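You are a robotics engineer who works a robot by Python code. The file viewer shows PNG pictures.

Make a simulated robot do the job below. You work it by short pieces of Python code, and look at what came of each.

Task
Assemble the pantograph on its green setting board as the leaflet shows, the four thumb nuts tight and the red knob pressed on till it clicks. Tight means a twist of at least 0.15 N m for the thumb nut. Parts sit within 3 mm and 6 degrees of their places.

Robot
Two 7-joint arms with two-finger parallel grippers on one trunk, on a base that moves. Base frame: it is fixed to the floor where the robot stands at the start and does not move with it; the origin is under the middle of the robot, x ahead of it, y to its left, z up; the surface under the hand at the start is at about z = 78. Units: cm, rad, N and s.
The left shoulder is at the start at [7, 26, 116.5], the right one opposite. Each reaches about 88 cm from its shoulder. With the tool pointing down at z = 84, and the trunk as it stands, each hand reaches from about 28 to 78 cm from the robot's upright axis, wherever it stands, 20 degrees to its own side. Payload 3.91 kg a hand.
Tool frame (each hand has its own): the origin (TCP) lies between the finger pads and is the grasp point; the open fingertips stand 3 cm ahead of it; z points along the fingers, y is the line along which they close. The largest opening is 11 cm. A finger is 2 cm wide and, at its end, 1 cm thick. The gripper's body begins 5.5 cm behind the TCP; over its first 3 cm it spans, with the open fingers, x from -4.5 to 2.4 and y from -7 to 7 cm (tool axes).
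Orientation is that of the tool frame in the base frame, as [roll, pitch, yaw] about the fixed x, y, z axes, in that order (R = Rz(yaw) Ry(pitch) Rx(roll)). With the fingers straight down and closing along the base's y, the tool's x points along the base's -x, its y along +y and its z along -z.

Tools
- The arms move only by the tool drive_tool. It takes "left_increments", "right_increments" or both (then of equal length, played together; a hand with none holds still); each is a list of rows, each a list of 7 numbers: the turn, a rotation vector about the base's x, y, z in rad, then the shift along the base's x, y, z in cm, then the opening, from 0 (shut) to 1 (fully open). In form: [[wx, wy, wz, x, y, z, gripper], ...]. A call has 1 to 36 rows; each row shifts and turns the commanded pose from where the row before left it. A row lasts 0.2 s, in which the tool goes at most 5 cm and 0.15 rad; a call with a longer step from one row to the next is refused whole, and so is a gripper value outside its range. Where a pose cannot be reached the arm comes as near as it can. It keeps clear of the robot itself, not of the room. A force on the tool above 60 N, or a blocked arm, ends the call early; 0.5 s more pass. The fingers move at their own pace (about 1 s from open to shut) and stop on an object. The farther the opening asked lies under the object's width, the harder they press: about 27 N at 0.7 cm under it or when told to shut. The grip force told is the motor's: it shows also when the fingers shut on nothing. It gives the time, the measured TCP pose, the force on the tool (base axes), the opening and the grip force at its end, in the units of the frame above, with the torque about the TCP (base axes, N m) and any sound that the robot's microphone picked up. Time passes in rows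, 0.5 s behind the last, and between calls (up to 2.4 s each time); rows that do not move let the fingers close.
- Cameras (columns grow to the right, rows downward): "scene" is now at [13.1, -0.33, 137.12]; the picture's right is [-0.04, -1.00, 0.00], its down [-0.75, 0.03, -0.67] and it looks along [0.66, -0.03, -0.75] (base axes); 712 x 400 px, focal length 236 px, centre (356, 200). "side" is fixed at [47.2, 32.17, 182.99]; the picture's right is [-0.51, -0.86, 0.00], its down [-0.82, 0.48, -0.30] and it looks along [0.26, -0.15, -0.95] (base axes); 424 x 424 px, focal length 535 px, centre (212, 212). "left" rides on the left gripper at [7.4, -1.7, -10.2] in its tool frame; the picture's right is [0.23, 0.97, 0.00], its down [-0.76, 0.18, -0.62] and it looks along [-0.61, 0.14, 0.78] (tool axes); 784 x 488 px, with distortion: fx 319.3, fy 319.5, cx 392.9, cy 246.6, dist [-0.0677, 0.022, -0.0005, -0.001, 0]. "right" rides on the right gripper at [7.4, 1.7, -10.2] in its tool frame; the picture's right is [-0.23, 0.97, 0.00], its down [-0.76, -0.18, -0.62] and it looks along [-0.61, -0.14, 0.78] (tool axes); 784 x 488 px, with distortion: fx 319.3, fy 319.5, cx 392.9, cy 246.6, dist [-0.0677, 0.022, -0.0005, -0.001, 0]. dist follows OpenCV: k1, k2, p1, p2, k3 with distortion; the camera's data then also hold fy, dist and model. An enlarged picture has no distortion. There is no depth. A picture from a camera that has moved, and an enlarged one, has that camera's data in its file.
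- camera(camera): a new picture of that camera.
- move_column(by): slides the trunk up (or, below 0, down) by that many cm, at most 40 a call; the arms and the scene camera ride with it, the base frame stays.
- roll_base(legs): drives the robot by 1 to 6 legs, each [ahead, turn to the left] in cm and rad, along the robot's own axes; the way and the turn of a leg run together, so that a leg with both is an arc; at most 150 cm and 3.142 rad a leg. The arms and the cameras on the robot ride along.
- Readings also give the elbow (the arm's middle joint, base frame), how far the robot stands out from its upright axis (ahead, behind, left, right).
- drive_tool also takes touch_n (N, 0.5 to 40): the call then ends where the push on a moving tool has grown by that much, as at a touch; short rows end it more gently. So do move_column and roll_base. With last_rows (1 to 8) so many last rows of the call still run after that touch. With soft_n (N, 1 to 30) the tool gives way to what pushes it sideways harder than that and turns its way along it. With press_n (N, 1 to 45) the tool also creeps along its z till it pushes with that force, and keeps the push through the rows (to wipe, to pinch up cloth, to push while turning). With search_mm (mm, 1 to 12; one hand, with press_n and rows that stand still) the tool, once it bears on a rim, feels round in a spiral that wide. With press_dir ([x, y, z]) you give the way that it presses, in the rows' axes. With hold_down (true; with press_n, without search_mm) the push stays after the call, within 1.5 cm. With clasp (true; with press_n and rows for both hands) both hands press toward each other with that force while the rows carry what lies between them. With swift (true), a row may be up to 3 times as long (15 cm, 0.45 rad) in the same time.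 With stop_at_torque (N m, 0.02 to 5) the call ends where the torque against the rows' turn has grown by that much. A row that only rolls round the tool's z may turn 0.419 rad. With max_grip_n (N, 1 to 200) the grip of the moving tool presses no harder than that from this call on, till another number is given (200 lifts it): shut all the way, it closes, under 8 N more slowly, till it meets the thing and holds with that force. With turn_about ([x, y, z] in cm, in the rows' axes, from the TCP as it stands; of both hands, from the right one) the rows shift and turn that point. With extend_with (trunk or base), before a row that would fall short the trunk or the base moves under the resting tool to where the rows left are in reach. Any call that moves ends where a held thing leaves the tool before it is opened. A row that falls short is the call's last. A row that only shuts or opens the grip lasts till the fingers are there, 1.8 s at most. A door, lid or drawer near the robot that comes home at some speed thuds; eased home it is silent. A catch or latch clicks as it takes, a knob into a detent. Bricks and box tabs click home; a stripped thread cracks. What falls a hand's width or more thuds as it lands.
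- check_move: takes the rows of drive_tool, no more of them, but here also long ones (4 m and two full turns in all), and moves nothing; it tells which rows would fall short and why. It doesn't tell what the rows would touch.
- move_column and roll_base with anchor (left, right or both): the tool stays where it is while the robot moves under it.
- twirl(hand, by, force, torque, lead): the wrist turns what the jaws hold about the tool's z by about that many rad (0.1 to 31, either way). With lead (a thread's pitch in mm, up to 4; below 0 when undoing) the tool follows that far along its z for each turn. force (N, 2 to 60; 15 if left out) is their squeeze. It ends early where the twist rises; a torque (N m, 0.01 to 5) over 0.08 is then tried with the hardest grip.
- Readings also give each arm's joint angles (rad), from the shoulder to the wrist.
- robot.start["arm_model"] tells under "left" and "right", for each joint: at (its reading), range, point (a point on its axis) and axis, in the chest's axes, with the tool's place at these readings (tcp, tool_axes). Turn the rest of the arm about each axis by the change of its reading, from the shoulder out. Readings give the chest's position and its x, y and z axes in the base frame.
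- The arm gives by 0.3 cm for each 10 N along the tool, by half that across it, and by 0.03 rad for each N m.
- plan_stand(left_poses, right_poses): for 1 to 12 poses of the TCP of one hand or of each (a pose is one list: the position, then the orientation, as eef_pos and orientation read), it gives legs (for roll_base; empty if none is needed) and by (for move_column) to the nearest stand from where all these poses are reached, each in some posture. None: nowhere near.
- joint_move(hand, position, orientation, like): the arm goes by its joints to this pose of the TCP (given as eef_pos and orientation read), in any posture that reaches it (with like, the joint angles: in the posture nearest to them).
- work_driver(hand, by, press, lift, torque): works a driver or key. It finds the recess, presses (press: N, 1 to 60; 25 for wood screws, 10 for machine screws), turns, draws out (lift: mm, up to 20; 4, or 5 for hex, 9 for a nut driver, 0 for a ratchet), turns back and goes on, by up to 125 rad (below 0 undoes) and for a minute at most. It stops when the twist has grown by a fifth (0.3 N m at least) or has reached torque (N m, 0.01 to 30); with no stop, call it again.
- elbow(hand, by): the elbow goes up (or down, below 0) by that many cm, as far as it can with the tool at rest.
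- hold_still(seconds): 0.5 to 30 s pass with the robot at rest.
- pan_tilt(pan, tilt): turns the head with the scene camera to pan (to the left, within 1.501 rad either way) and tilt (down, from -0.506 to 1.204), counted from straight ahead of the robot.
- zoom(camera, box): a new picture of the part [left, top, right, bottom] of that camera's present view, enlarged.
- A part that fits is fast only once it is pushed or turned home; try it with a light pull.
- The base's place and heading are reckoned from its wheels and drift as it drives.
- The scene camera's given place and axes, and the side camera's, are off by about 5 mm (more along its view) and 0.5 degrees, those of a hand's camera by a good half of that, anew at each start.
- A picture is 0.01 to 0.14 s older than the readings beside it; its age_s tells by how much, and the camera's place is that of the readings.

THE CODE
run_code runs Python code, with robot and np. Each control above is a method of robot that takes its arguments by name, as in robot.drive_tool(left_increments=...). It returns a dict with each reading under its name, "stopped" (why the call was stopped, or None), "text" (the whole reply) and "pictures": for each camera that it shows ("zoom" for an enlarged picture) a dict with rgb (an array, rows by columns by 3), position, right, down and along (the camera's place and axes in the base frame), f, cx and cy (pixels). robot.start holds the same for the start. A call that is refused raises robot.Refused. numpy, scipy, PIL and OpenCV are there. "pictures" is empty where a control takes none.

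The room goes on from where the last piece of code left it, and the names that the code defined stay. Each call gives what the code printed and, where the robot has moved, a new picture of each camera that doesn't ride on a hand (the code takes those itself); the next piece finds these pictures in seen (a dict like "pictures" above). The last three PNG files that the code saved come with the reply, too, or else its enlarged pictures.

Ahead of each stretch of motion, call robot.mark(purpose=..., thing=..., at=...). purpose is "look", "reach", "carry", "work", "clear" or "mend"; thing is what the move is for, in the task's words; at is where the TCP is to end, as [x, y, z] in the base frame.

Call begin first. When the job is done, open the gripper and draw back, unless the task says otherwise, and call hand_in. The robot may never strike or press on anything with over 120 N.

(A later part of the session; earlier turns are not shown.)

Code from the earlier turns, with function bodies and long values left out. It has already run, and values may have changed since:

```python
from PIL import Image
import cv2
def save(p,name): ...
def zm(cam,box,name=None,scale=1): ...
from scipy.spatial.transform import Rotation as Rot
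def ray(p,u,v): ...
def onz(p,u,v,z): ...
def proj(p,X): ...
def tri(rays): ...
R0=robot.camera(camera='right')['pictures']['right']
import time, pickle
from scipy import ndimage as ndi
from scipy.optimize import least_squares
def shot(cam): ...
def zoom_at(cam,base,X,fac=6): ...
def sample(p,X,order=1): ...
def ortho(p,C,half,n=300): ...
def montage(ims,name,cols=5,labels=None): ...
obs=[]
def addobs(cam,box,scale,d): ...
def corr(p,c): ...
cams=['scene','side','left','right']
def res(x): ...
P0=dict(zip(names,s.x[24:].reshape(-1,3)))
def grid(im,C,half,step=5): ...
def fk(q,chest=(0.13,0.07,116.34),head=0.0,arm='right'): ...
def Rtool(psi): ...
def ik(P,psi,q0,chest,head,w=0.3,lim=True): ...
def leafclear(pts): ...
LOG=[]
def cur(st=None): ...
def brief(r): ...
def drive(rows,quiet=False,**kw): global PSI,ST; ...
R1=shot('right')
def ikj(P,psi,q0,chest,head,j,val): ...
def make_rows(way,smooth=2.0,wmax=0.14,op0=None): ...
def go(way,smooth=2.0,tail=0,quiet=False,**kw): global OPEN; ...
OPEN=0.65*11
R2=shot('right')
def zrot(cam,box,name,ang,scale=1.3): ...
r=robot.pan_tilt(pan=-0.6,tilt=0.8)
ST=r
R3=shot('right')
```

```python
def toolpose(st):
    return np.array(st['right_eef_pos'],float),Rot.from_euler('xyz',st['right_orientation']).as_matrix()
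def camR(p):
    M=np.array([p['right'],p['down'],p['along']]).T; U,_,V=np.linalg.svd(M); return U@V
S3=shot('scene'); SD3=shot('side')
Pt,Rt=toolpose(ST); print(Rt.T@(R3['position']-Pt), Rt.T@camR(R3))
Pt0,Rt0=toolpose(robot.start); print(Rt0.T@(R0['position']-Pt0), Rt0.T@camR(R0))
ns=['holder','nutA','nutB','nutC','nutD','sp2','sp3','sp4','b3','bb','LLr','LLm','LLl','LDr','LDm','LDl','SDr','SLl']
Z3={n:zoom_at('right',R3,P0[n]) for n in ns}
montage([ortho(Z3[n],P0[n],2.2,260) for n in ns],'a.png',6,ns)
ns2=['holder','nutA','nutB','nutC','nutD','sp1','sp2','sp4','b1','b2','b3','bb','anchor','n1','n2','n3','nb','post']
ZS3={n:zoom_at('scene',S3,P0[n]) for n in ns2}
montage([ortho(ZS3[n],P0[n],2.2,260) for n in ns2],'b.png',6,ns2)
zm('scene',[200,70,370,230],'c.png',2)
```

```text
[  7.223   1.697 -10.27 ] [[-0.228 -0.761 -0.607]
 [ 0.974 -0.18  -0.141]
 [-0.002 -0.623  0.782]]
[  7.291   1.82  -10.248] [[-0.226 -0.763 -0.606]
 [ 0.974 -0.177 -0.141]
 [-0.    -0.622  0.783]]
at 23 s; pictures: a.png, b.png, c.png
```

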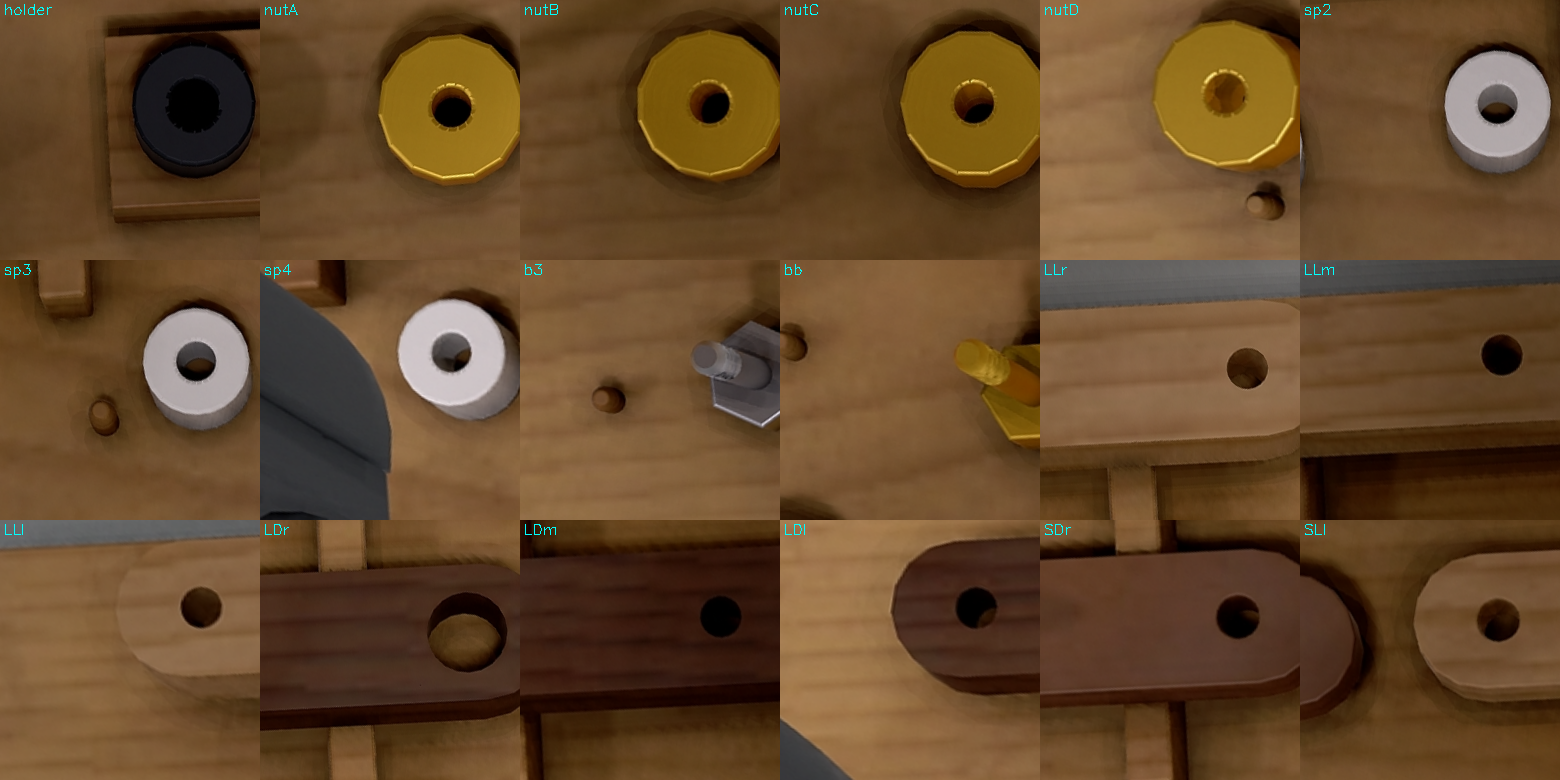

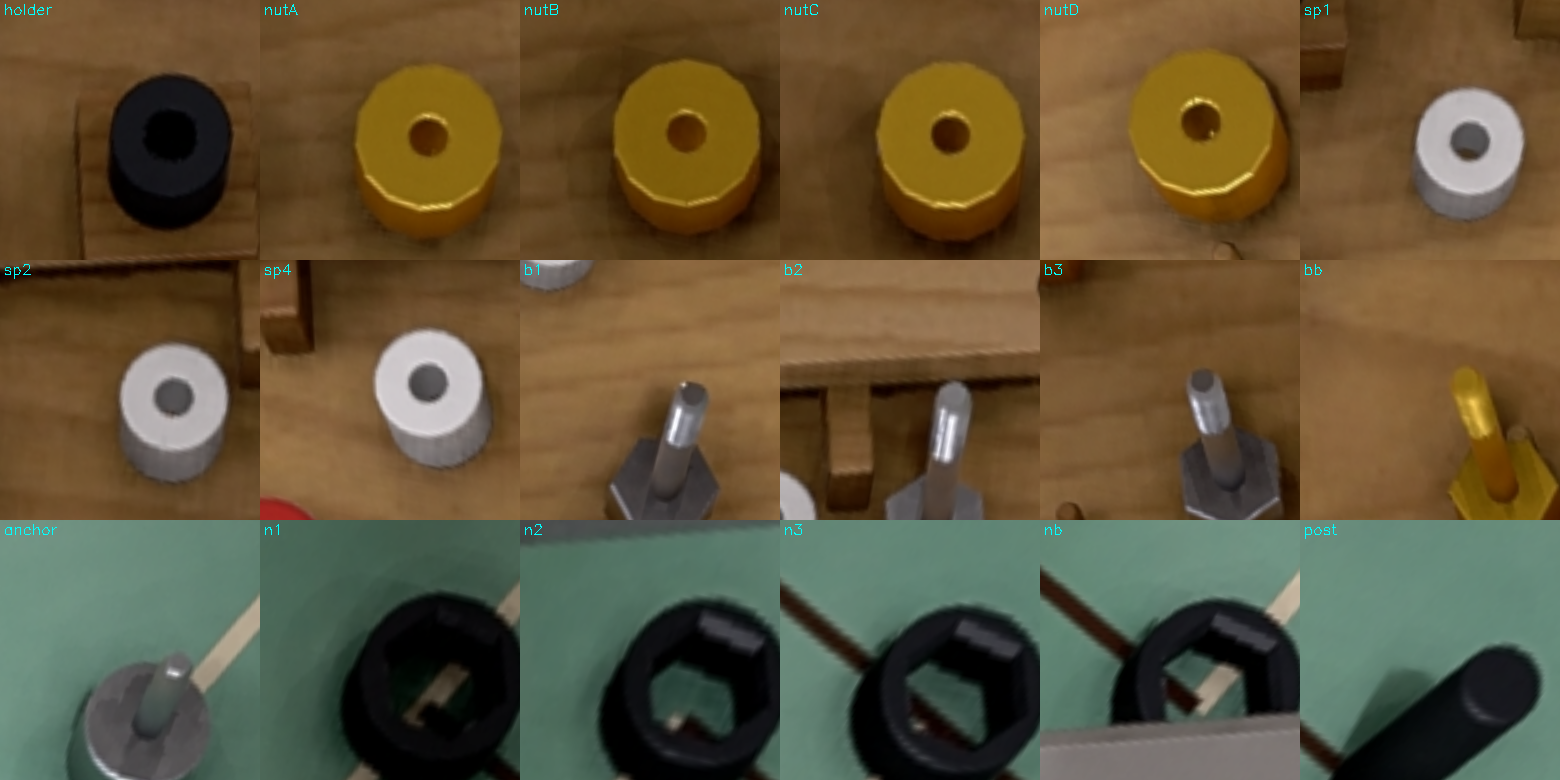

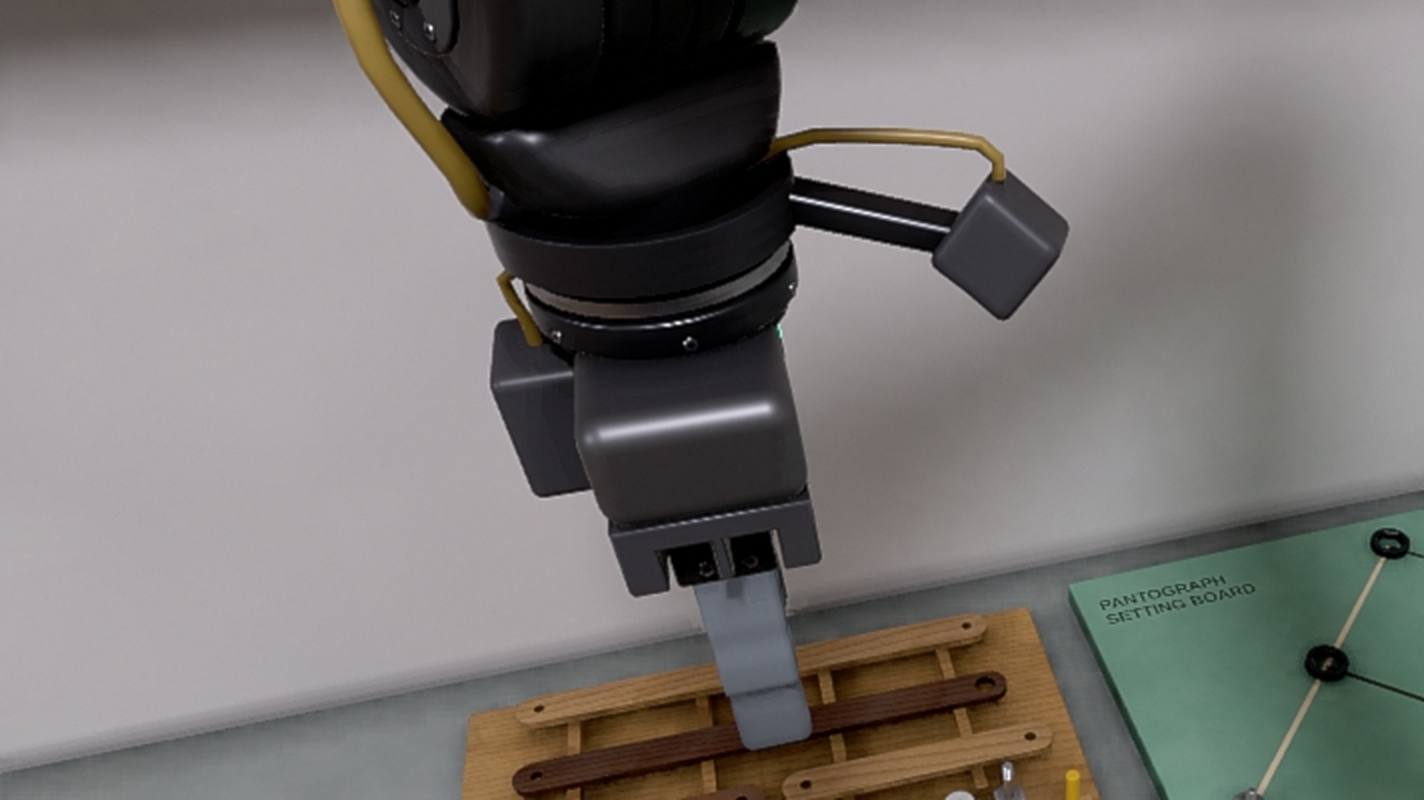

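```python
def model_pts(p,C,model,n=72):
    th=np.arange(n)*2*np.pi/n; N=np.stack([np.cos(th),np.sin(th),0*th],1)
    v=np.array(C)-p['position']; v[2]=0; v/=np.linalg.norm(v)+1e-9
    pts=[];nr=[];ids=[]
    for i,(r,dz,part) in enumerate(model):
        s=N@v; m={'all':s>-2,'far':s>-0.02,'near':s<0.02}[part]
        pts.append(N[m]*r+[0,0,dz]); nr.append(N[m]); ids+= [i]*m.sum()
    return np.concatenate(pts),np.concatenate(nr),np.array(ids)
def prep(p,sig=0.8):
    q=dict(p); q['rgb']=ndi.gaussian_filter(np.sqrt(p['rgb'].astype(np.float32)+4)*14,(sig,sig,0)); return q
def fit_circ(p,C,model,search=0.35,win=0.06,free_r=True,mask=None):
    q=prep(p); C=np.array(C,float); M,N,ids=model_pts(p,C,model)
    if mask is not None:
        k=mask(N); M,N,ids=M[k],N[k],ids[k]
    e=max(0.015,1.2*np.linalg.norm(C-p['position'])/p['f'])
    if search>0:
        g=np.arange(-search,search+1e-6,0.025); D=np.array([[a,b,0] for a in g for b in g])
        X=C+D[:,None]+M[None]
        G=np.linalg.norm(sample(q,X+N*e*1.3)-sample(q,X-N*e*1.3),axis=-1)
        C=C+D[np.argmax(np.sqrt(G).mean(1))]
    dr=np.zeros(len(model)); win=max(win,2*e)
    for it in range(3):
        t=np.linspace(-win,win,41); X=C+(M+N*dr[ids,None])[:,None]+N[:,None]*t[None,:,None]
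        G=np.linalg.norm(sample(q,X+N[:,None]*e*.6)-sample(q,X-N[:,None]*e*.6),axis=-1)
        k=G.argmax(1); gm=G.max(1); W=np.clip(G-0.7*gm[:,None],0,None)*(abs(t[None]-t[k][:,None])<1.2*e); off=(W*t).sum(1)/(W.sum(1)+1e-9)
        w=np.minimum(gm/np.median(gm),1.0)*((k>0)&(k<40))
        A=np.c_[N[:,:2],np.eye(len(model))[ids]] if free_r else N[:,:2]
        ww=w.copy()
        for j in range(8):
            x=np.linalg.lstsq(A*ww[:,None],off*ww,rcond=1e-3)[0]; rr=off-A@x; ww=w/np.sqrt(1+(rr/(0.4*e))**2)
        C[:2]+=x[:2]
        if free_r: dr+=x[2:]
    return C,np.array([m[0] for m in model])+dr,float(np.median(abs(rr)))
def draw_fit(p,C,model,half=1.9,n=220):
    im=np.ascontiguousarray(np.clip(255*(ortho(p,C,half,n)/255.)**0.7,0,255).astype(np.uint8)); M,N,ids=model_pts(p,C,model,36); o=np.array(p['position'])
    X=C+M; X=o+(X-o)*((C[2]-o[2])/(X[:,2]-o[2]))[:,None]
    for x in X: cv2.circle(im,(int((C[1]-x[1])*n/2/half+n/2),int((C[0]-x[0])*n/2/half+n/2)),1,(255,0,255),-1)
    return im
def mdl(n):
    if n.startswith('sp'): return [(0.33,0,'all'),(0.88,0,'all')]
    if n.startswith('nut'): return [(0.34,0,'all'),(1.22,0,'far')]
    if n=='holder': return [(0.44,0,'all'),(1.0,0,'far')]
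    if n=='LDr': return [(0.66,0,'all')]
    if n in('n1','n2','n3','nb'): return [(1.45,0,'far'),(1.45,-0.8,'near')]
    return [(0.335,0,'all')]
ims=[];lab=[]
for Z,tag,off in[(Z3,'R',[0.4,-1.15,0]),(ZS3,'S',[0,-0.85,0])]:
    for n,p in Z.items():
        if n in('b1','b2','b3','bb','anchor','post'): continue
        C,rr,e=fit_circ(p,P0[n]+off,mdl(n),search=0.5); print(tag,n,C-P0[n],rr,round(e,4)); ims.append(draw_fit(p,C,mdl(n))); lab.append(tag+n)
montage(ims,'a.png',7,lab)
print([ (p['position'],p['along']) for p in list(Z3.values())[:2]],R3['position'],R3['along'])
```

```text
R holder [ 0.409 -1.073  0.   ] [0.462 1.009] 0.0089
R nutA [ 0.392 -1.04   0.   ] [0.339 1.223] 0.0046
R nutB [ 0.454 -1.005  0.   ] [0.339 1.222] 0.0042
R nutC [ 0.456 -1.081  0.   ] [0.338 1.224] 0.0031
R nutD [ 0.617 -0.938  0.   ] [0.346 1.223] 0.0059
R sp2 [ 0.442 -1.146  0.   ] [0.333 0.897] 0.0022
R sp3 [ 0.485 -1.12   0.   ] [0.333 0.897] 0.0018
R sp4 [ 0.634 -1.041  0.   ] [0.333 0.9  ] 0.0022
R LLr [ 0.364 -1.309  0.   ] [0.346] 0.0011
R LLm [ 0.593 -1.218  0.   ] [0.341] 0.0014
R LLl [ 0.72  -1.208  0.   ] [0.342] 0.0016
R LDr [ 0.298 -1.306  0.   ] [0.674] 0.002
R LDm [ 0.562 -1.199  0.   ] [0.343] 0.0011
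R LDl [ 0.707 -1.126  0.   ] [0.343] 0.0015
R SDr [ 0.557 -1.153  0.   ] [0.36] 0.0016
R SLl [ 0.503 -1.158  0.   ] [0.357] 0.0038
S holder [-0.097 -0.69   0.   ] [0.438 1.041] 0.0073
S nutA [-0.135 -0.652  0.   ] [0.321 1.225] 0.0064
S nutB [-0.06  -0.617  0.   ] [0.322 1.239] 0.006
S nutC [-0.09  -0.687  0.   ] [0.312 1.234] 0.0062
S nutD [ 0.123 -0.528  0.   ] [0.321 1.23 ] 0.0064
S sp1 [-0.196 -0.678  0.   ] [0.325 0.901] 0.0028
S sp2 [-0.13  -0.746  0.   ] [0.325 0.907] 0.003
S sp4 [ 0.109 -0.647  0.   ] [0.324 0.907] 0.0029
S n1 [-0.443 -0.907  0.   ] [1.402 1.339] 0.0104
S n2 [-0.434 -1.022  0.   ] [1.315 1.352] 0.0242
S n3 [-0.539 -1.042  0.   ] [1.295 1.383] 0.0211
S nb [-0.562 -0.84   0.   ] [1.414 1.33 ] 0.0167
[(array([ 52.18,  22.27, 122.28]), array([ 0.106,  0.615, -0.781])), (array([ 52.18,  22.27, 122.28]), array([ 0.106,  0.615, -0.781]))] [ 52.18  22.27 122.28] [ 0.106  0.615 -0.781]
at 23 s; pictures: a.png
```

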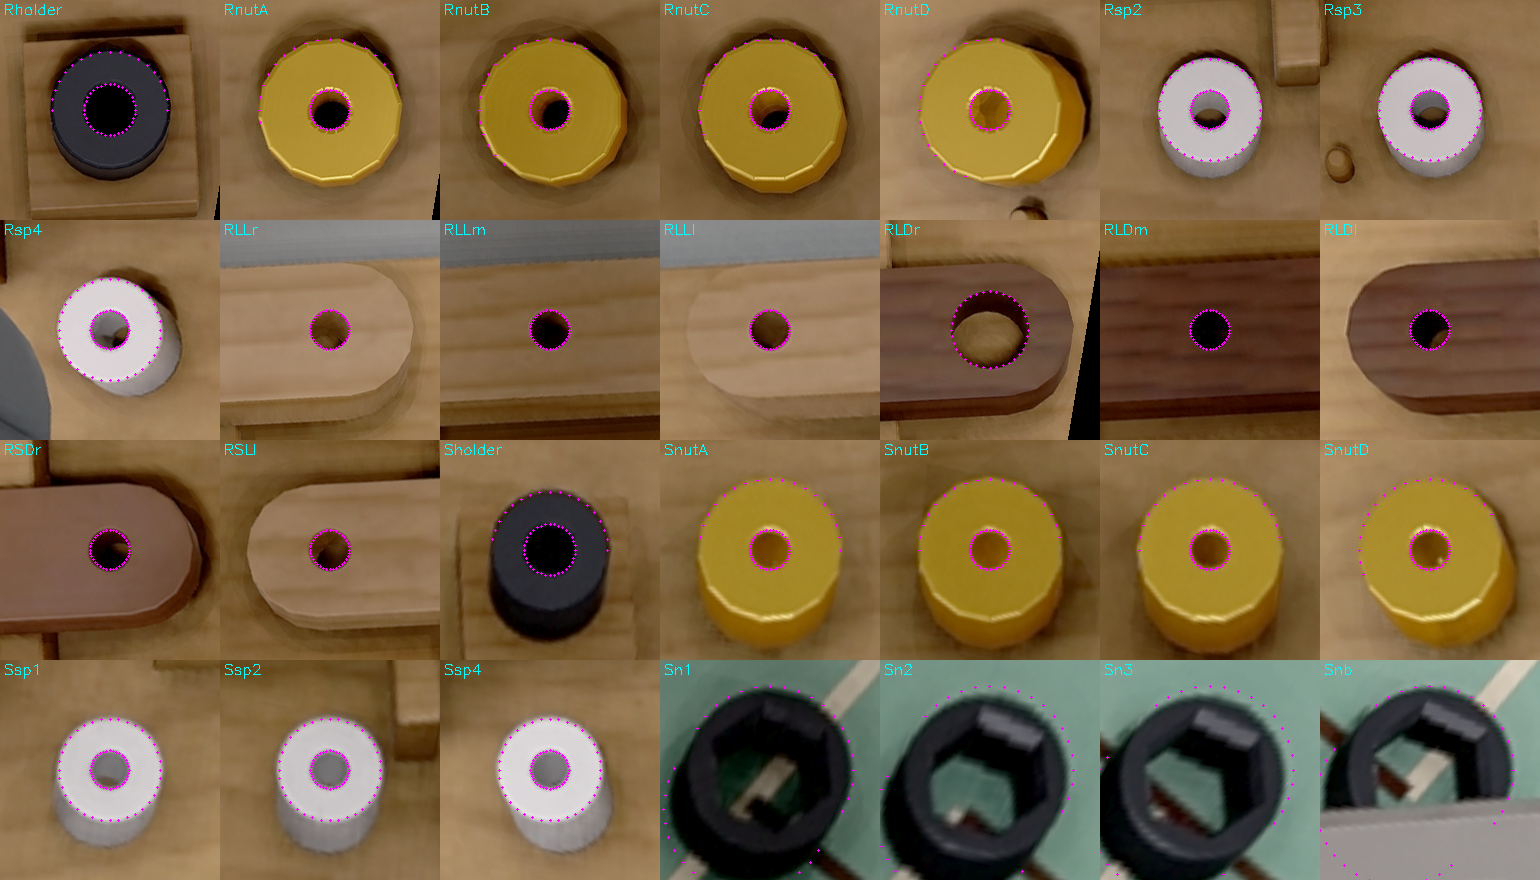

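```python
r=robot.camera(camera='right'); print(r.keys()); print(r['text'][:600])
r=robot.check_move(right_increments=[[0,0,0,0,0,-1,0.4]]); print(r.keys()); print(r['text'])
import re
for txt,p in zip(LOG,[R1,R2]):
    P=np.array(eval(re.search(r'right_eef_pos: (.*)',txt).group(1))); R=Rot.from_euler('xyz',eval(re.search(r'right_orientation: (.*)',txt).group(1))).as_matrix()
    print(R.T@(p['position']-P), Rot.from_matrix((R.T@camR(p))@(Rt0.T@camR(R0)).T).as_rotvec())
print(Rot.from_matrix((Rt.T@camR(R3))@(Rt0.T@camR(R0)).T).as_rotvec(), ST['chest axes'],ST['chest position'],ST['robot x, y, heading'])
```

```text
dict_keys(['stopped', 'text', 'taken', 'pictures'])
taken
dict_keys(['stopped', 'text', 'every row is in reach', 'pictures'])
every row is in reach
[  7.343   1.671 -10.382] [-0.    -0.001 -0.   ]
[  7.243   1.896 -10.387] [0.    0.    0.001]
[-0.002 -0.002  0.002] [[0.9307, 0.3658, -0.0001], [-0.3658, 0.9307, -0.0001], [0.0001, 0.0002, 1.0]] [11.99, 26.26, 116.47] [11.84, 26.26, 0.377]
at 23 s; pictures: scene, side
```

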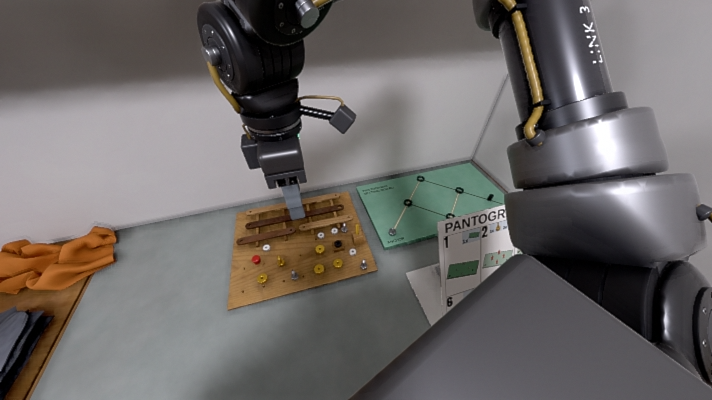

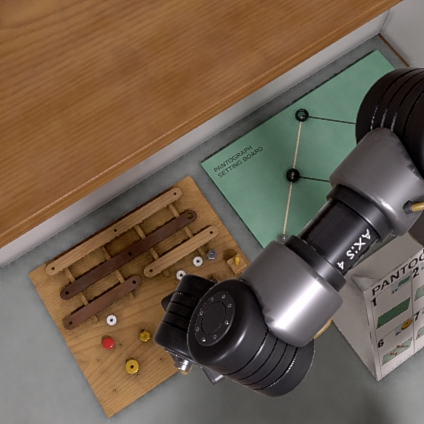

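```python
def cam_corr(p,c,v=None):
    """c: mount correction in the camera's own axes (shift, rotvec); v: per-view correction"""
    q=dict(p); Rc=camR(p); c=np.array(c)+(0 if v is None else v)
    q['position']=np.array(p['position'])+Rc@c[:3]; Rn=Rc@Rot.from_rotvec(c[3:]).as_matrix()
    q['right'],q['down'],q['along']=Rn.T
    if 'dist' in q and np.allclose(q['dist'],0): q.pop('dist')
    return q
# observations: view id, camera, epoch, pose, list of (name, direction in the camera's axes, sigma rad)
VIEWS={}
def add_ray(vid,cam,ep,p,n,u,v,sig_px):
    o,d=ray(p,u,v); dc=camR(p).T@d
    V=VIEWS.setdefault(vid,dict(cam=cam,ep=ep,pos=np.array(p['position'],float),R=camR(p),obs={}))
    V['obs'][n]=(dc[:2]/dc[2],sig_px/p['f'])
for cam,p,n,u,v in obs: add_ray(cam+'0',cam,0,p,n,u,v,0.8)
def add_fit(vid,cam,p,n,C0,model=None,search=0.3,sig=0.008,ep=1,show=None,**kw):
    pc=cam_corr(p,MC[cam]); model=model or mdl(n)
    C,rr,e=fit_circ(pc,C0,model,search=search,**kw); u,v=proj(pc,C)
    add_ray(vid,cam,ep,p,n,u,v,max(sig*p['f']/np.linalg.norm(C-p['position']),0.35))
    if show is not None: show.append((draw_fit(pc,C,[(r_,m[1],m[2]) for r_,m in zip(rr,model)]),vid+' '+n))
    return C,rr,e
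MC={c:np.zeros(6) for c in cams}
_m=mdl
def mdl(n):
    if n in('n1','n2','n3','nb'): return [(1.37,0,'far'),(1.37,-0.75,'near')]
    if n[:2] in('SD','SL'): return [(0.355,0,'all')]
    if n[:2]=='LL' or n in('LDl','LDm'): return [(0.342,0,'all')]
    if n.startswith('sp'): return [(0.33,0,'all'),(0.9,0,'all')]
    return _m(n)
for n,p in Z3.items():
    if n not in('b3','bb'): add_fit('r3','right',p,n,P0[n]+[0.45,-1.15,0],search=0.4)
for n in ['LLr','LLm','LDr','LDl','SDr','SDl','SLl','SLr','sp3']: ZS3[n]=zoom_at('scene',S3,P0[n]+[0,-0.8,0])
show=[]
for n,p in ZS3.items():
    if n not in('b1','b2','b3','bb','anchor','post','nb'): add_fit('s3','scene',p,n,P0[n]+([-0.5,-1,0] if n[0]=='n' and len(n)==2 else [-0.05,-0.75,0]),search=0.35,show=show,sig=0.03 if len(n)==2 else 0.01)
for cam,p,n,u,v in obs:   # refine the old picks too
    if n[:2] in('sp','nu','LL','LD','SL','SD','ho') or n in('n1','n2','n3','nb'):
        if p['f']>700:
            C0=onz(p,u,v,P0[n][2]); C,rr,e=add_fit(cam+'0',cam,p,n,C0,search=0.0,ep=0,show=show,sig=0.02,free_r=False)
montage([s[0][::2,::2] for s in show],'a.png',14)
PW={n:P0[n]+[0.2,-1,0] for n in P0}; EP=np.zeros(6); VC={}
from scipy.sparse import lil_matrix
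def ba(vsig=(0.02,0.0006),verbose=True,extra=None):
    global PW,EP,VC
    ns=sorted({n for V in VIEWS.values() for n in V['obs']}); ix={n:i for i,n in enumerate(ns)}; vids=list(VIEWS)
    pre=[(V,np.array([ix[n] for n in V['obs']]),np.array([o[0] for o in V['obs'].values()]),np.array([o[1] for o in V['obs'].values()])) for V in VIEWS.values()]
    nv=len(vids); xin=np.r_[np.concatenate([MC[c] for c in cams]),EP,np.concatenate([VC.get(v,np.zeros(6)) for v in vids]),np.concatenate([PW[n] for n in ns])]
    def f(x,split=False):
        M=x[:24].reshape(4,6); E=x[24:30]; Vc=x[30:30+6*nv].reshape(nv,6); P=x[30+6*nv:].reshape(-1,3); out=[]
        RE=Rot.from_rotvec(E[3:]).as_matrix()
        for k,(V,I,D,S) in enumerate(pre):
            c=M[cams.index(V['cam'])]+Vc[k]; X=P[I]
            if V['ep']==0: X=(X-[65,15,80]-E[:3])@RE+[65,15,80]
            Xc=(X-V['pos']-V['R']@c[:3])@(V['R']@Rot.from_rotvec(c[3:]).as_matrix())
            out.append(((Xc[:,:2]/Xc[:,2:]-D)/S[:,None]).ravel())
        if split: return out
        for i,s in enumerate([1,1,.55,.55]): out+= [M[i,:3]/(0.4*s),M[i,3:]/(0.006*s)]
        out+=[E/np.array([3,3,.05,.001,.001,.05]),(Vc[:,:3]/vsig[0]).ravel(),(Vc[:,3:]/vsig[1]).ravel()]
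        for n in ns: out.append((P[ix[n]]-PW[n])/3.0)
        if extra: out.append(np.array(extra({n:P[ix[n]] for n in ns})))
        return np.concatenate(out)
    s=least_squares(f,xin,loss='soft_l1',f_scale=2.0,x_scale='jac',max_nfev=30); x=s.x
    for i,c in enumerate(cams): MC[c]=x[6*i:6*i+6]
    EP=x[24:30]; VC=dict(zip(vids,x[30:30+6*nv].reshape(nv,6))); PW.update(zip(ns,x[30+6*nv:].reshape(-1,3)))
    cov=np.linalg.inv(s.jac.T@s.jac); sd=np.sqrt(np.diag(cov)); global SDV; SDV=dict(zip(ns,sd[30+6*nv:].reshape(-1,3)))
    if verbose:
        print('right mount',MC['right'].round(4).tolist(),'+-',sd[18:24].round(4).tolist(),'epoch',EP)
        for v,o in zip(vids,f(x,True)): print(v,len(o)//2,'rms %.2f'%np.sqrt(np.mean(o**2)),'vc',VC[v][:3],VC[v][3:]*1000)
t0=time.time(); ba(); print(time.time()-t0)
for n in sorted(PW): print(n,PW[n],SDV[n])
def dists():
  for a,b in [('anchor','n1'),('n1','n2'),('n2','n3'),('n3','nb'),('nb','n1'),('LLl','LLm'),('LLm','LLr'),('LDl','LDm'),('LDm','LDr'),('SLl','SLr'),('SDl','SDr')]:
    d=PW[b]-PW[a]; print(a,b,np.hypot(*d[:2]).round(3),np.degrees(np.arctan2(d[1],d[0])).round(2))
dists()
```

```text
right mount [0.2757, 0.0179, 0.0506, -0.0005, 0.0015, 0.0] +- [0.1419, 0.1323, 0.1314, 0.0019, 0.0024, 0.0019] epoch [ 0.058 -0.212  0.089  0.006  0.    -0.002]
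left0 21 rms 0.87 vc [ 0.002  0.003 -0.01 ] [ 0.614 -0.394  0.328]
scene0 30 rms 0.92 vc [ 0.007 -0.054  0.021] [1.431 5.433 4.252]
right0 22 rms 1.02 vc [-0.572  0.036 -0.1  ] [ -1.679 -15.798   0.09 ]
side0 36 rms 0.74 vc [0.    0.005 0.   ] [ 0.085 -0.133 -0.099]
r3 16 rms 0.47 vc [0.009 0.002 0.043] [-0.175  0.774 -0.024]
s3 20 rms 1.12 vc [0.02  0.014 0.   ] [ 0.07  -0.248 -3.275]
3.641625165939331
LDl [75.566 47.507 80.68 ] [0.202 0.185 0.267]
LDm [76.34  33.571 80.593] [0.192 0.149 0.261]
LDr [77.067 19.593 80.587] [0.189 0.132 0.263]
LLl [81.294 47.84  80.612] [0.217 0.196 0.279]
LLm [81.967 33.834 80.669] [0.206 0.157 0.271]
LLr [82.834 19.881 80.483] [0.203 0.14  0.271]
SDl [70.142 49.378 80.714] [0.2   0.186 0.266]
SDr [70.946 35.457 80.58 ] [0.184 0.146 0.257]
SLl [71.305 31.586 80.587] [0.182 0.139 0.255]
SLr [71.991 17.635 80.651] [0.179 0.125 0.254]
anchor [63.425  6.309 82.536] [0.174 0.124 0.25 ]
b1 [55.154 17.01  82.865] [0.168 0.111 0.241]
b2 [68.173 19.708 82.894] [0.177 0.124 0.251]
b3 [56.149 35.017 82.944] [0.178 0.135 0.247]
bb [60.98  38.514 82.935] [0.181 0.146 0.25 ]
boardA [59.317  9.884 80.   ] [0.172 0.12  0.259]
boardB [86.437 11.926 79.565] [0.256 0.159 0.306]
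holder [62.842 22.571 81.236] [0.169 0.118 0.246]
knob [63.209 44.966 80.839] [0.189 0.167 0.263]
n1 [74.039 -2.895 80.785] [0.19  0.15  0.265]
n2 [ 84.624 -12.079  80.733] [0.22  0.186 0.279]
n3 [ 75.67  -22.804  80.786] [0.214 0.212 0.287]
nb [ 65.087 -13.631  80.825] [0.189 0.171 0.283]
nutA [57.236 23.566 80.408] [0.169 0.115 0.247]
nutB [56.686 28.72  80.369] [0.171 0.122 0.248]
nutC [62.735 27.748 80.351] [0.172 0.124 0.25 ]
nutD [57.324 43.134 80.419] [0.181 0.155 0.249]
pencil [63.79  16.825 86.562] [0.167 0.114 0.231]
post [ 69.844 -30.666  81.632] [0.259 0.287 0.401]
sp1 [60.12  18.913 79.91 ] [0.169 0.114 0.25 ]
sp2 [68.452 22.726 79.866] [0.175 0.124 0.254]
sp3 [67.732 26.935 79.844] [0.176 0.128 0.254]
sp4 [66.866 42.571 79.912] [0.185 0.161 0.258]
trayA [53.668 13.551 78.858] [0.172 0.115 0.256]
trayB [51.62  51.062 79.183] [0.202 0.189 0.275]
trayC [83.211 52.714 79.165] [0.256 0.232 0.31 ]
trayD [85.465 15.08  78.776] [0.252 0.156 0.307]
anchor n1 14.049 -40.93
n1 n2 14.014 -40.95
n2 n3 13.971 -129.86
n3 nb 14.004 139.08
nb n1 13.979 50.18
LLl LLm 14.022 -87.25
LLm LLr 13.98 -86.44
LDl LDm 13.957 -86.82
LDm LDr 13.997 -87.02
SLl SLr 13.967 -87.19
SDl SDr 13.945 -86.7
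at 23 s; pictures: a.png
```

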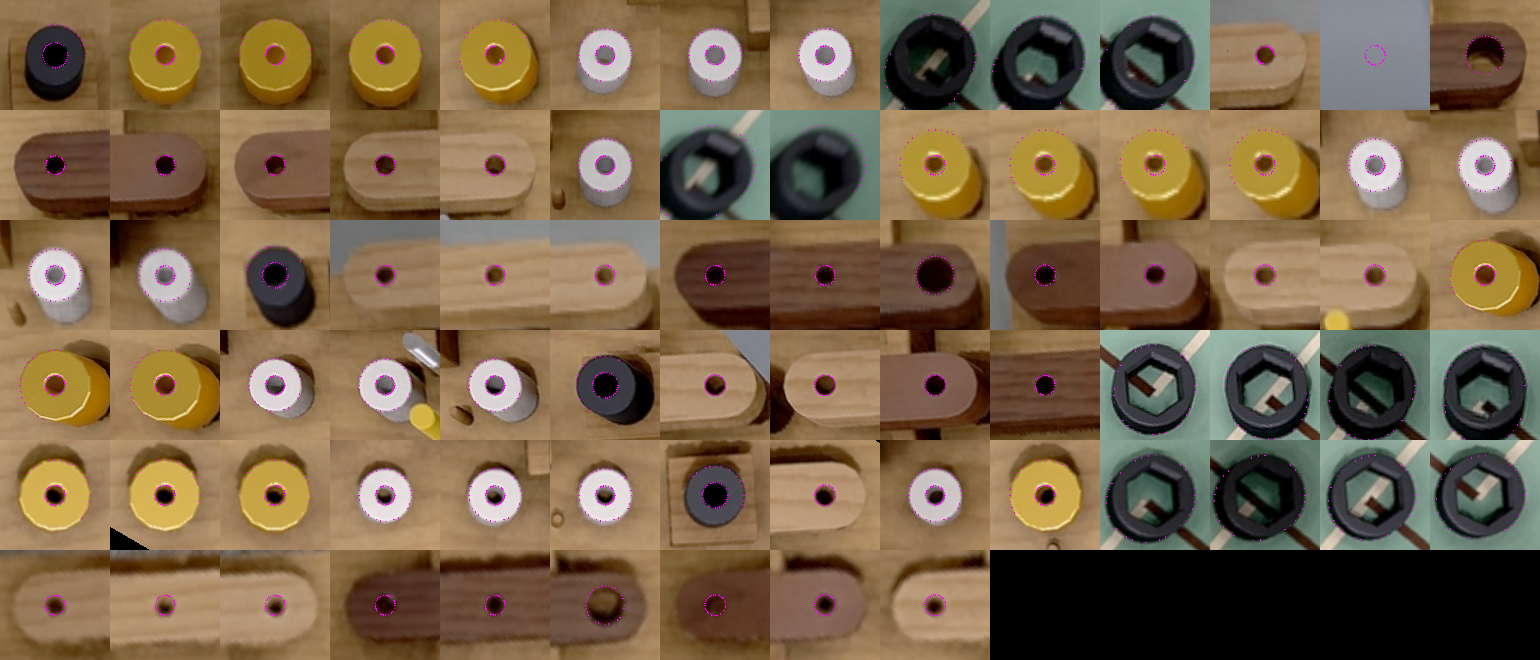

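```python
VIEWS['s3']['obs'].pop('LLm')
def ba(vsig=(0.02,0.0006),verbose=True,extra=None,iters=6):
    global PW,EP,VC,SDV,MSD
    ns=sorted({n for V in VIEWS.values() for n in V['obs']}); ix={n:i for i,n in enumerate(ns)}; vids=list(VIEWS)
    pre=[(V,np.array([ix[n] for n in V['obs']]),np.array([o[0] for o in V['obs'].values()]),np.array([o[1] for o in V['obs'].values()])) for V in VIEWS.values()]
    nv=len(vids); x=np.r_[np.concatenate([MC[c] for c in cams]),EP,np.concatenate([VC.get(v,np.zeros(6)) for v in vids]),np.concatenate([PW[n] for n in ns])]
    Pp=np.concatenate([PW[n] for n in ns]); nob=2*sum(len(p[1]) for p in pre)
    vs=np.array([np.repeat(V.get('vsig',vsig),3) for V in VIEWS.values()])
    def vres(k,x):
        V,I,D,S=pre[k]; i=cams.index(V['cam']); c=x[6*i:6*i+6]+x[30+6*k:36+6*k]; X=x[30+6*nv:].reshape(-1,3)[I]
        if V['ep']==0: X=(X-[65,15,80]-x[24:27])@Rot.from_rotvec(x[27:30]).as_matrix()+[65,15,80]
        Xc=(X-V['pos']-V['R']@c[:3])@(V['R']@Rot.from_rotvec(c[3:]).as_matrix())
        return ((Xc[:,:2]/Xc[:,2:]-D)/S[:,None]).ravel()
    sig=np.r_[np.concatenate([np.repeat([0.4*s,0.006*s],3) for s in [1,1,.55,.55]]),[3,3,.1,.001,.001,.05],vs.ravel(),np.full(len(Pp),3.0)]
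    mu=np.r_[np.zeros(30+6*nv),Pp]
    ex=(lambda x:np.array(extra(dict(zip(ns,x[30+6*nv:].reshape(-1,3)))))) if extra else None
    for it in range(iters):
        H=np.diag(1/sig**2); g=(x-mu)/sig**2
        for k,(V,I,D,S) in enumerate(pre):
            i=cams.index(V['cam']); cols=list(range(6*i,6*i+6))+(list(range(24,30)) if V['ep']==0 else [])+list(range(30+6*k,36+6*k))+[30+6*nv+3*a+b for a in I for b in range(3)]
            r0=vres(k,x); J=np.zeros((len(r0),len(cols)))
            for j,c in enumerate(cols):
                x[c]+=1e-6; J[:,j]=(vres(k,x)-r0)/1e-6; x[c]-=1e-6
            w=1/np.sqrt(1+(r0/2.5)**2) if it>1 else np.ones(len(r0))
            H[np.ix_(cols,cols)]+=J.T@(J*w[:,None]); g[cols]+=J.T@(w*r0)
        if ex:
            r0=ex(x); cols=list(range(30+6*nv,len(x))); J=np.zeros((len(r0),len(cols)))
            for j,c in enumerate(cols):
                x[c]+=1e-6; J[:,j]=(ex(x)-r0)/1e-6; x[c]-=1e-6
            H[np.ix_(cols,cols)]+=J.T@J; g[cols]+=J.T@r0
        x=x-np.linalg.solve(H,g)
    for i,c in enumerate(cams): MC[c]=x[6*i:6*i+6].copy()
    EP=x[24:30].copy(); VC=dict(zip(vids,x[30:30+6*nv].reshape(nv,6).copy())); PW.update(zip(ns,x[30+6*nv:].reshape(-1,3).copy()))
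    sd=np.sqrt(np.diag(np.linalg.inv(H))); SDV=dict(zip(ns,sd[30+6*nv:].reshape(-1,3)))
    if verbose:
        print('right mount',MC['right'].round(4).tolist(),'+-',sd[18:24].round(4).tolist(),'epoch',EP)
        for k,v in enumerate(vids):
            if verbose is True or k>=nv-verbose: o=vres(k,x); print(v,len(o)//2,'rms %.2f'%np.sqrt(np.mean(o**2)),'vc',VC[v][:3],VC[v][3:]*1000)
MC={c:np.zeros(6) for c in cams}; VC={}; EP=np.array([0.2,-1,0,0,0,-0.01])
ba()
for n in sorted(PW): print(n,PW[n],SDV[n])
dists()
```

```text
right mount [-0.306, 0.0921, 0.2772, -0.0021, 0.0011, -0.0012] +- [0.0636, 0.1143, 0.1074, 0.0012, 0.0015, 0.0014] epoch [ 0.606 -0.85   0.041  0.001  0.    -0.01 ]
left0 21 rms 0.57 vc [ 0.     0.001 -0.004] [0.238 0.055 0.189]
scene0 30 rms 0.56 vc [-0.003 -0.001  0.002] [-0.064 -0.11   0.091]
right0 22 rms 0.50 vc [-0.003 -0.    -0.   ] [-0.264  0.087 -0.079]
side0 36 rms 0.59 vc [-0.001 -0.001  0.   ] [-0.041 -0.052 -0.091]
r3 16 rms 0.25 vc [0.001 0.001 0.002] [ 0.196 -0.052  0.039]
s3 19 rms 0.29 vc [ 0.003  0.    -0.   ] [ 0.128  0.091 -0.084]
LDl [76.261 47.627 80.642] [0.128 0.124 0.222]
LDm [76.996 33.673 80.611] [0.114 0.091 0.219]
LDr [77.74  19.709 80.565] [0.111 0.072 0.227]
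LLl [81.961 47.937 80.618] [0.148 0.131 0.231]
LLm [82.724 33.982 80.556] [0.137 0.097 0.23 ]
LLr [83.442 20.002 80.552] [0.131 0.079 0.23 ]
SDl [70.863 49.512 80.637] [0.125 0.128 0.223]
SDr [71.601 35.554 80.597] [0.102 0.091 0.218]
SLl [71.967 31.688 80.59 ] [0.099 0.084 0.218]
SLr [72.698 17.729 80.58 ] [0.094 0.068 0.22 ]
anchor [64.141  6.318 82.419] [0.081 0.071 0.219]
b1 [55.844 17.074 82.737] [0.066 0.063 0.213]
b2 [68.88  19.806 82.803] [0.092 0.073 0.22 ]
b3 [56.856 35.144 82.823] [0.084 0.09  0.217]
bb [61.693 38.647 82.817] [0.094 0.099 0.218]
boardA [60.032  9.932 79.82 ] [0.074 0.068 0.225]
boardB [87.079 12.049 79.601] [0.19  0.102 0.264]
holder [63.538 22.682 81.13 ] [0.075 0.065 0.215]
knob [63.923 45.105 80.725] [0.106 0.117 0.227]
n1 [74.729 -2.854 80.722] [0.104 0.09  0.228]
n2 [ 85.293 -12.015  80.707] [0.14  0.124 0.239]
n3 [ 76.357 -22.761  80.705] [0.129 0.148 0.246]
nb [ 65.789 -13.637  80.693] [0.097 0.112 0.246]
nutA [57.926 23.677 80.286] [0.067 0.066 0.216]
nutB [57.366 28.831 80.291] [0.07  0.074 0.216]
nutC [63.418 27.858 80.289] [0.078 0.073 0.217]
nutD [58.019 43.266 80.3  ] [0.087 0.107 0.215]
pencil [64.508 16.903 86.444] [0.078 0.064 0.205]
post [ 70.527 -30.622  81.54 ] [0.19  0.231 0.366]
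sp1 [60.813 19.005 79.792] [0.07  0.062 0.219]
sp2 [69.146 22.838 79.796] [0.087 0.068 0.22 ]
sp3 [68.414 27.045 79.801] [0.088 0.074 0.219]
sp4 [67.564 42.695 79.838] [0.101 0.107 0.219]
trayA [54.352 13.596 78.737] [0.066 0.064 0.225]
trayB [52.373 51.245 78.972] [0.11  0.142 0.239]
trayC [83.909 52.822 79.148] [0.198 0.171 0.26 ]
trayD [86.108 15.199 78.811] [0.195 0.101 0.269]
anchor n1 14.009 -40.9
n1 n2 13.983 -40.93
n2 n3 13.976 -129.75
n3 nb 13.961 139.19
nb n1 14.006 50.34
LLl LLm 13.976 -86.87
LLm LLr 13.999 -87.06
LDl LDm 13.974 -86.99
LDm LDr 13.984 -86.95
SLl SLr 13.978 -87.0
SDl SDr 13.977 -86.97
at 23 s; pictures: none, as the robot has not moved
```

```python
def extra(P):
    return [(np.linalg.norm(P[a][:2]-P[b][:2])-14)/0.015 for a,b in [('n1','n2'),('n2','n3'),('n3','nb'),('nb','n1'),('LLl','LLm'),('LLm','LLr'),('LDl','LDm'),('LDm','LDr'),('SLl','SLr'),('SDl','SDr')] if a in P and b in P]
ba(extra=extra,verbose=2)
def best(p,vid):
    V=VIEWS[vid]; q=cam_corr(p,MC[V['cam']],VC.get(vid))
    if V['ep']==0:
        RE=Rot.from_rotvec(EP[3:]).as_matrix(); q['position']=RE@(q['position']-[65,15,80])+[65,15,80]+EP[:3]
        for k in('right','down','along'): q[k]=RE@q[k]
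    return q
def oldpic(cam,n): return best([o[1] for o in obs if o[0]==cam and o[2]==n][0],cam+'0')
def hexpts(af,ang,m=7):
    P=[];N=[]
    for k in range(6):
        a=np.radians(ang+60*k); n=np.array([np.cos(a),np.sin(a),0]); t=np.array([-n[1],n[0],0])
        for s in np.linspace(-0.8,0.8,m): P.append(n*af/2+t*s*af/2*0.57735); N.append(n)
    return np.array(P),np.array(N)
from scipy.optimize import minimize
def fit_hex(p,C,af,angs=np.arange(0,60,3),free_af=True,search=0.15):
    q=prep(p,1.0); e=max(0.02,1.3*np.linalg.norm(C-p['position'])/p['f'])
    def sc(x):
        P,N=hexpts(x[3] if free_af else af,x[2]); X=C+[x[0],x[1],0]+P
        return -np.sqrt(np.linalg.norm(sample(q,X+N*e)-sample(q,X-N*e),axis=-1)).mean()
    g=np.arange(-search,search+1e-6,0.05)
    c=[]
    for a in angs:
        P,N=hexpts(af,a); D=np.array([[i,j,0] for i in g for j in g]); X=C+D[:,None]+P[None]
        G=np.sqrt(np.linalg.norm(sample(q,X+N*e*1.5)-sample(q,X-N*e*1.5),axis=-1)).mean(1); k=G.argmax(); c.append((G[k],D[k,0],D[k,1],a))
    _,i,j,a=max(c); x0=np.array([i,j,a,af])
    s=minimize(sc,x0,method='Nelder-Mead',options=dict(initial_simplex=np.vstack([x0,x0+np.diag([.02,.02,1.5,.02])]),xatol=2e-3,fatol=1e-4))
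    return C+[s.x[0],s.x[1],0],s.x[2]%60,(s.x[3] if free_af else af)
def draw_hex(p,C,af,ang,half=1.7,n=260):
    im=np.ascontiguousarray(np.clip(255*(ortho(p,C,half,n)/255.)**0.6,0,255).astype(np.uint8))
    for x in C+hexpts(af,ang,4)[0]: cv2.circle(im,(int((C[1]-x[1])*n/2/half+n/2),int((C[0]-x[0])*n/2/half+n/2)),1,(255,0,255),-1)
    return im
ims=[];lab=[]
for n in ['b1','b2','b3','bb']:
    for tag,p in [('side',oldpic('side',n)),('s3',best(ZS3[n],'s3')),('r',oldpic('right',n) if n in('b1','b2') else best(Z3[n],'r3'))]:
        C,a,af=fit_hex(p,np.r_[PW[n][:2],79.8],1.7); print(n,tag,C-PW[n],round(a,1),round(af,3)); ims.append(draw_hex(p,C,af,a)); lab.append(n+tag)
for n in ['n1','n2','n3','nb']:
    for tag,p in [('side',oldpic('side',n)),('s3',best(ZS3[n],'s3')),('r',oldpic('right',n))]:
        C,a,af=fit_hex(p,PW[n]-[0,0,0.2],1.8); print(n,tag,C-PW[n],round(a,1),round(af,3)); ims.append(draw_hex(p,C,af,a)); lab.append(n+tag)
montage(ims,'a.png',6,lab)
```

```text
right mount [-0.3179, 0.077, 0.3012, -0.0022, 0.0009, -0.001] +- [0.0618, 0.1124, 0.099, 0.0011, 0.0015, 0.0014] epoch [ 0.594 -0.86   0.033  0.001  0.    -0.01 ]
r3 16 rms 0.26 vc [-0.     0.     0.003] [ 0.207 -0.056  0.023]
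s3 19 rms 0.28 vc [ 0.002 -0.    -0.001] [ 0.152  0.049 -0.059]
b1 side [ 0.002 -0.016 -2.868] 58.1 1.709
b1 s3 [ 0.032 -0.037 -2.868] 56.3 1.708
b1 r [ 0.041  0.013 -2.868] 54.9 1.743
b2 side [ 0.033  0.012 -2.934] 35.6 1.771
b2 s3 [ 0.099  0.01  -2.934] 32.8 1.761
b2 r [ 0.052  0.083 -2.934] 32.9 1.783
b3 side [ 0.004  0.029 -2.952] 35.9 1.701
b3 s3 [ 0.063  0.011 -2.952] 32.5 1.74
b3 r [ 0.028  0.047 -2.952] 35.7 1.702
bb side [-0.008  0.003 -2.946] 2.9 1.693
bb s3 [ 0.066  0.011 -2.946] 2.1 1.723
bb r [ 0.026  0.04  -2.946] 3.7 1.709
n1 side [ 0.018 -0.063 -0.2  ] 34.0 1.789
n1 s3 [ 0.076 -0.1   -0.2  ] 32.3 1.868
n1 r [ 0.062  0.042 -0.2  ] 34.1 1.78
n2 side [-0.02  -0.044 -0.2  ] 34.4 1.783
n2 s3 [ 0.053 -0.042 -0.2  ] 28.9 1.75
n2 r [ 0.052  0.027 -0.2  ] 34.2 1.72
n3 side [-0.004 -0.146 -0.2  ] 30.0 1.822
n3 s3 [-0.005 -0.123 -0.2  ] 36.3 1.787
n3 r [ 0.089 -0.035 -0.2  ] 42.5 1.855
nb side [-0.101 -0.011 -0.2  ] 37.7 1.749
nb s3 [ 0.098 -0.11  -0.2  ] 38.0 1.583
nb r [ 0.089  0.043 -0.2  ] 35.7 1.697
at 23 s; pictures: a.png
```

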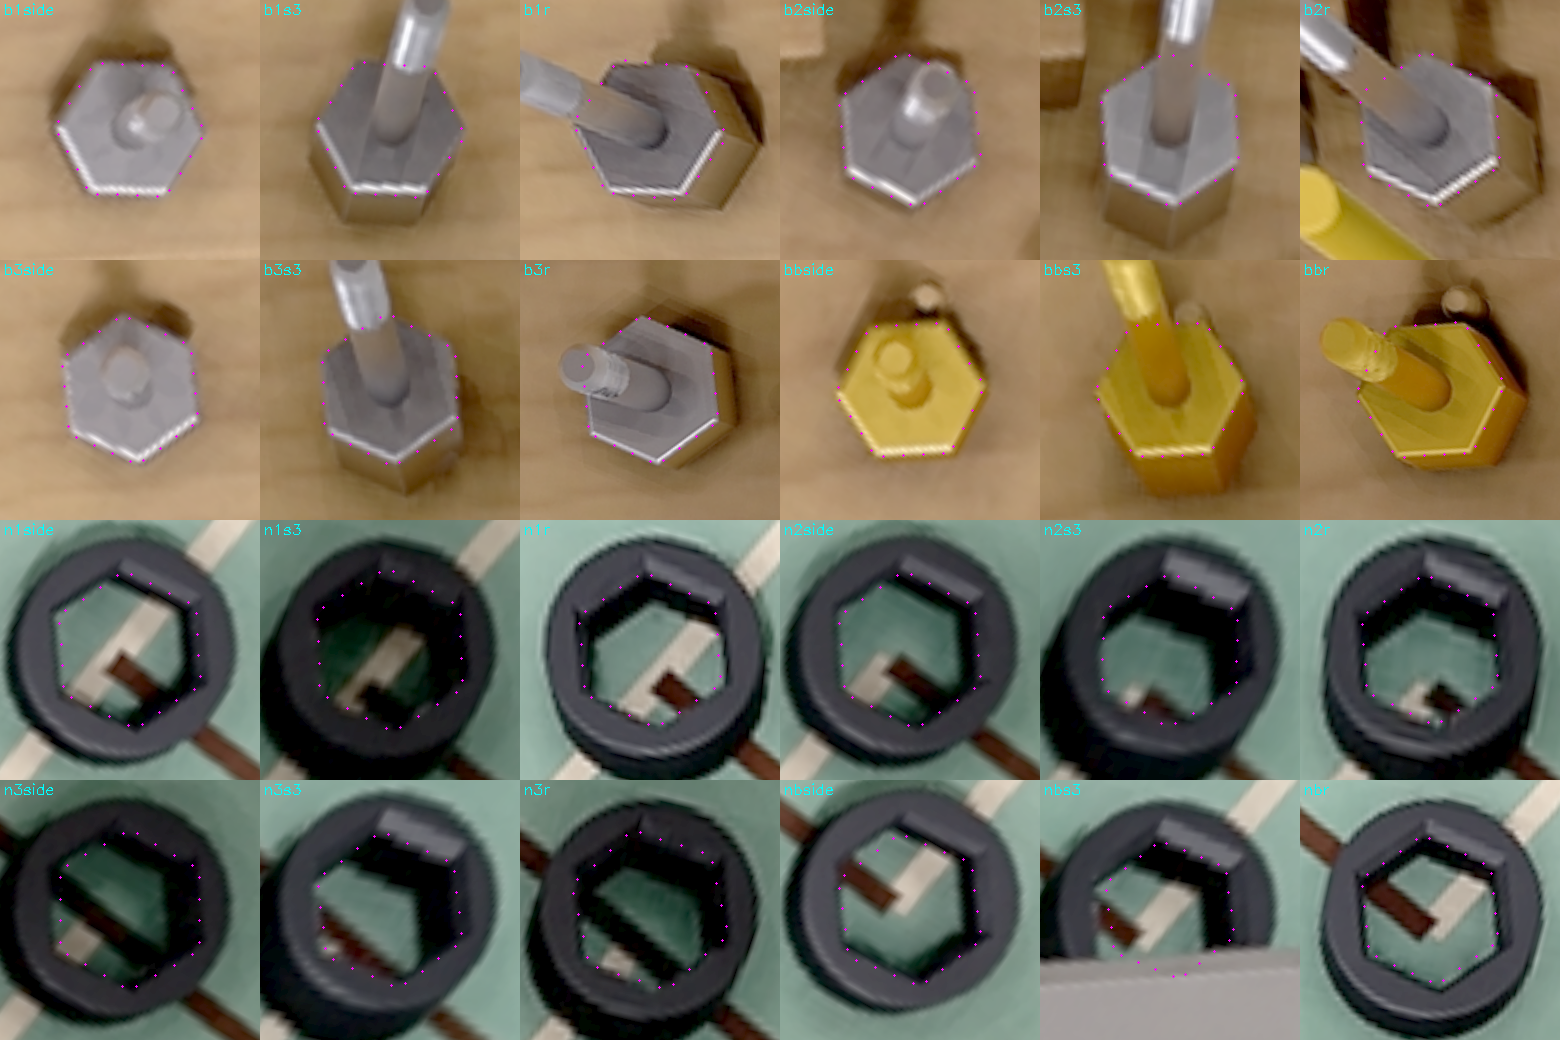

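```python
FA=zm('right',[300,175,380,255],'a.png',2); FB=zm('right',[430,150,510,230],'b.png',2)
CAMT=np.array([7.4,1.7,-10.2]); RCT=Rt0.T@camR(R0)
def toolcam(p,mc=None):
    q=dict(p); q['position']=CAMT.copy(); q['right'],q['down'],q['along']=RCT.T
    return cam_corr(q,MC['right'] if mc is None else mc)
for q,s in[(FA,-1),(FB,1)]:
    print([ (proj(toolcam(q),[x,s*2.525,3])*2).round(0) for x in(1,-1)])
```

```text
[array([799., 154.]), array([958., 585.])]
[array([558., 180.]), array([615., 649.])]
at 23 s; pictures: a.png, b.png
```

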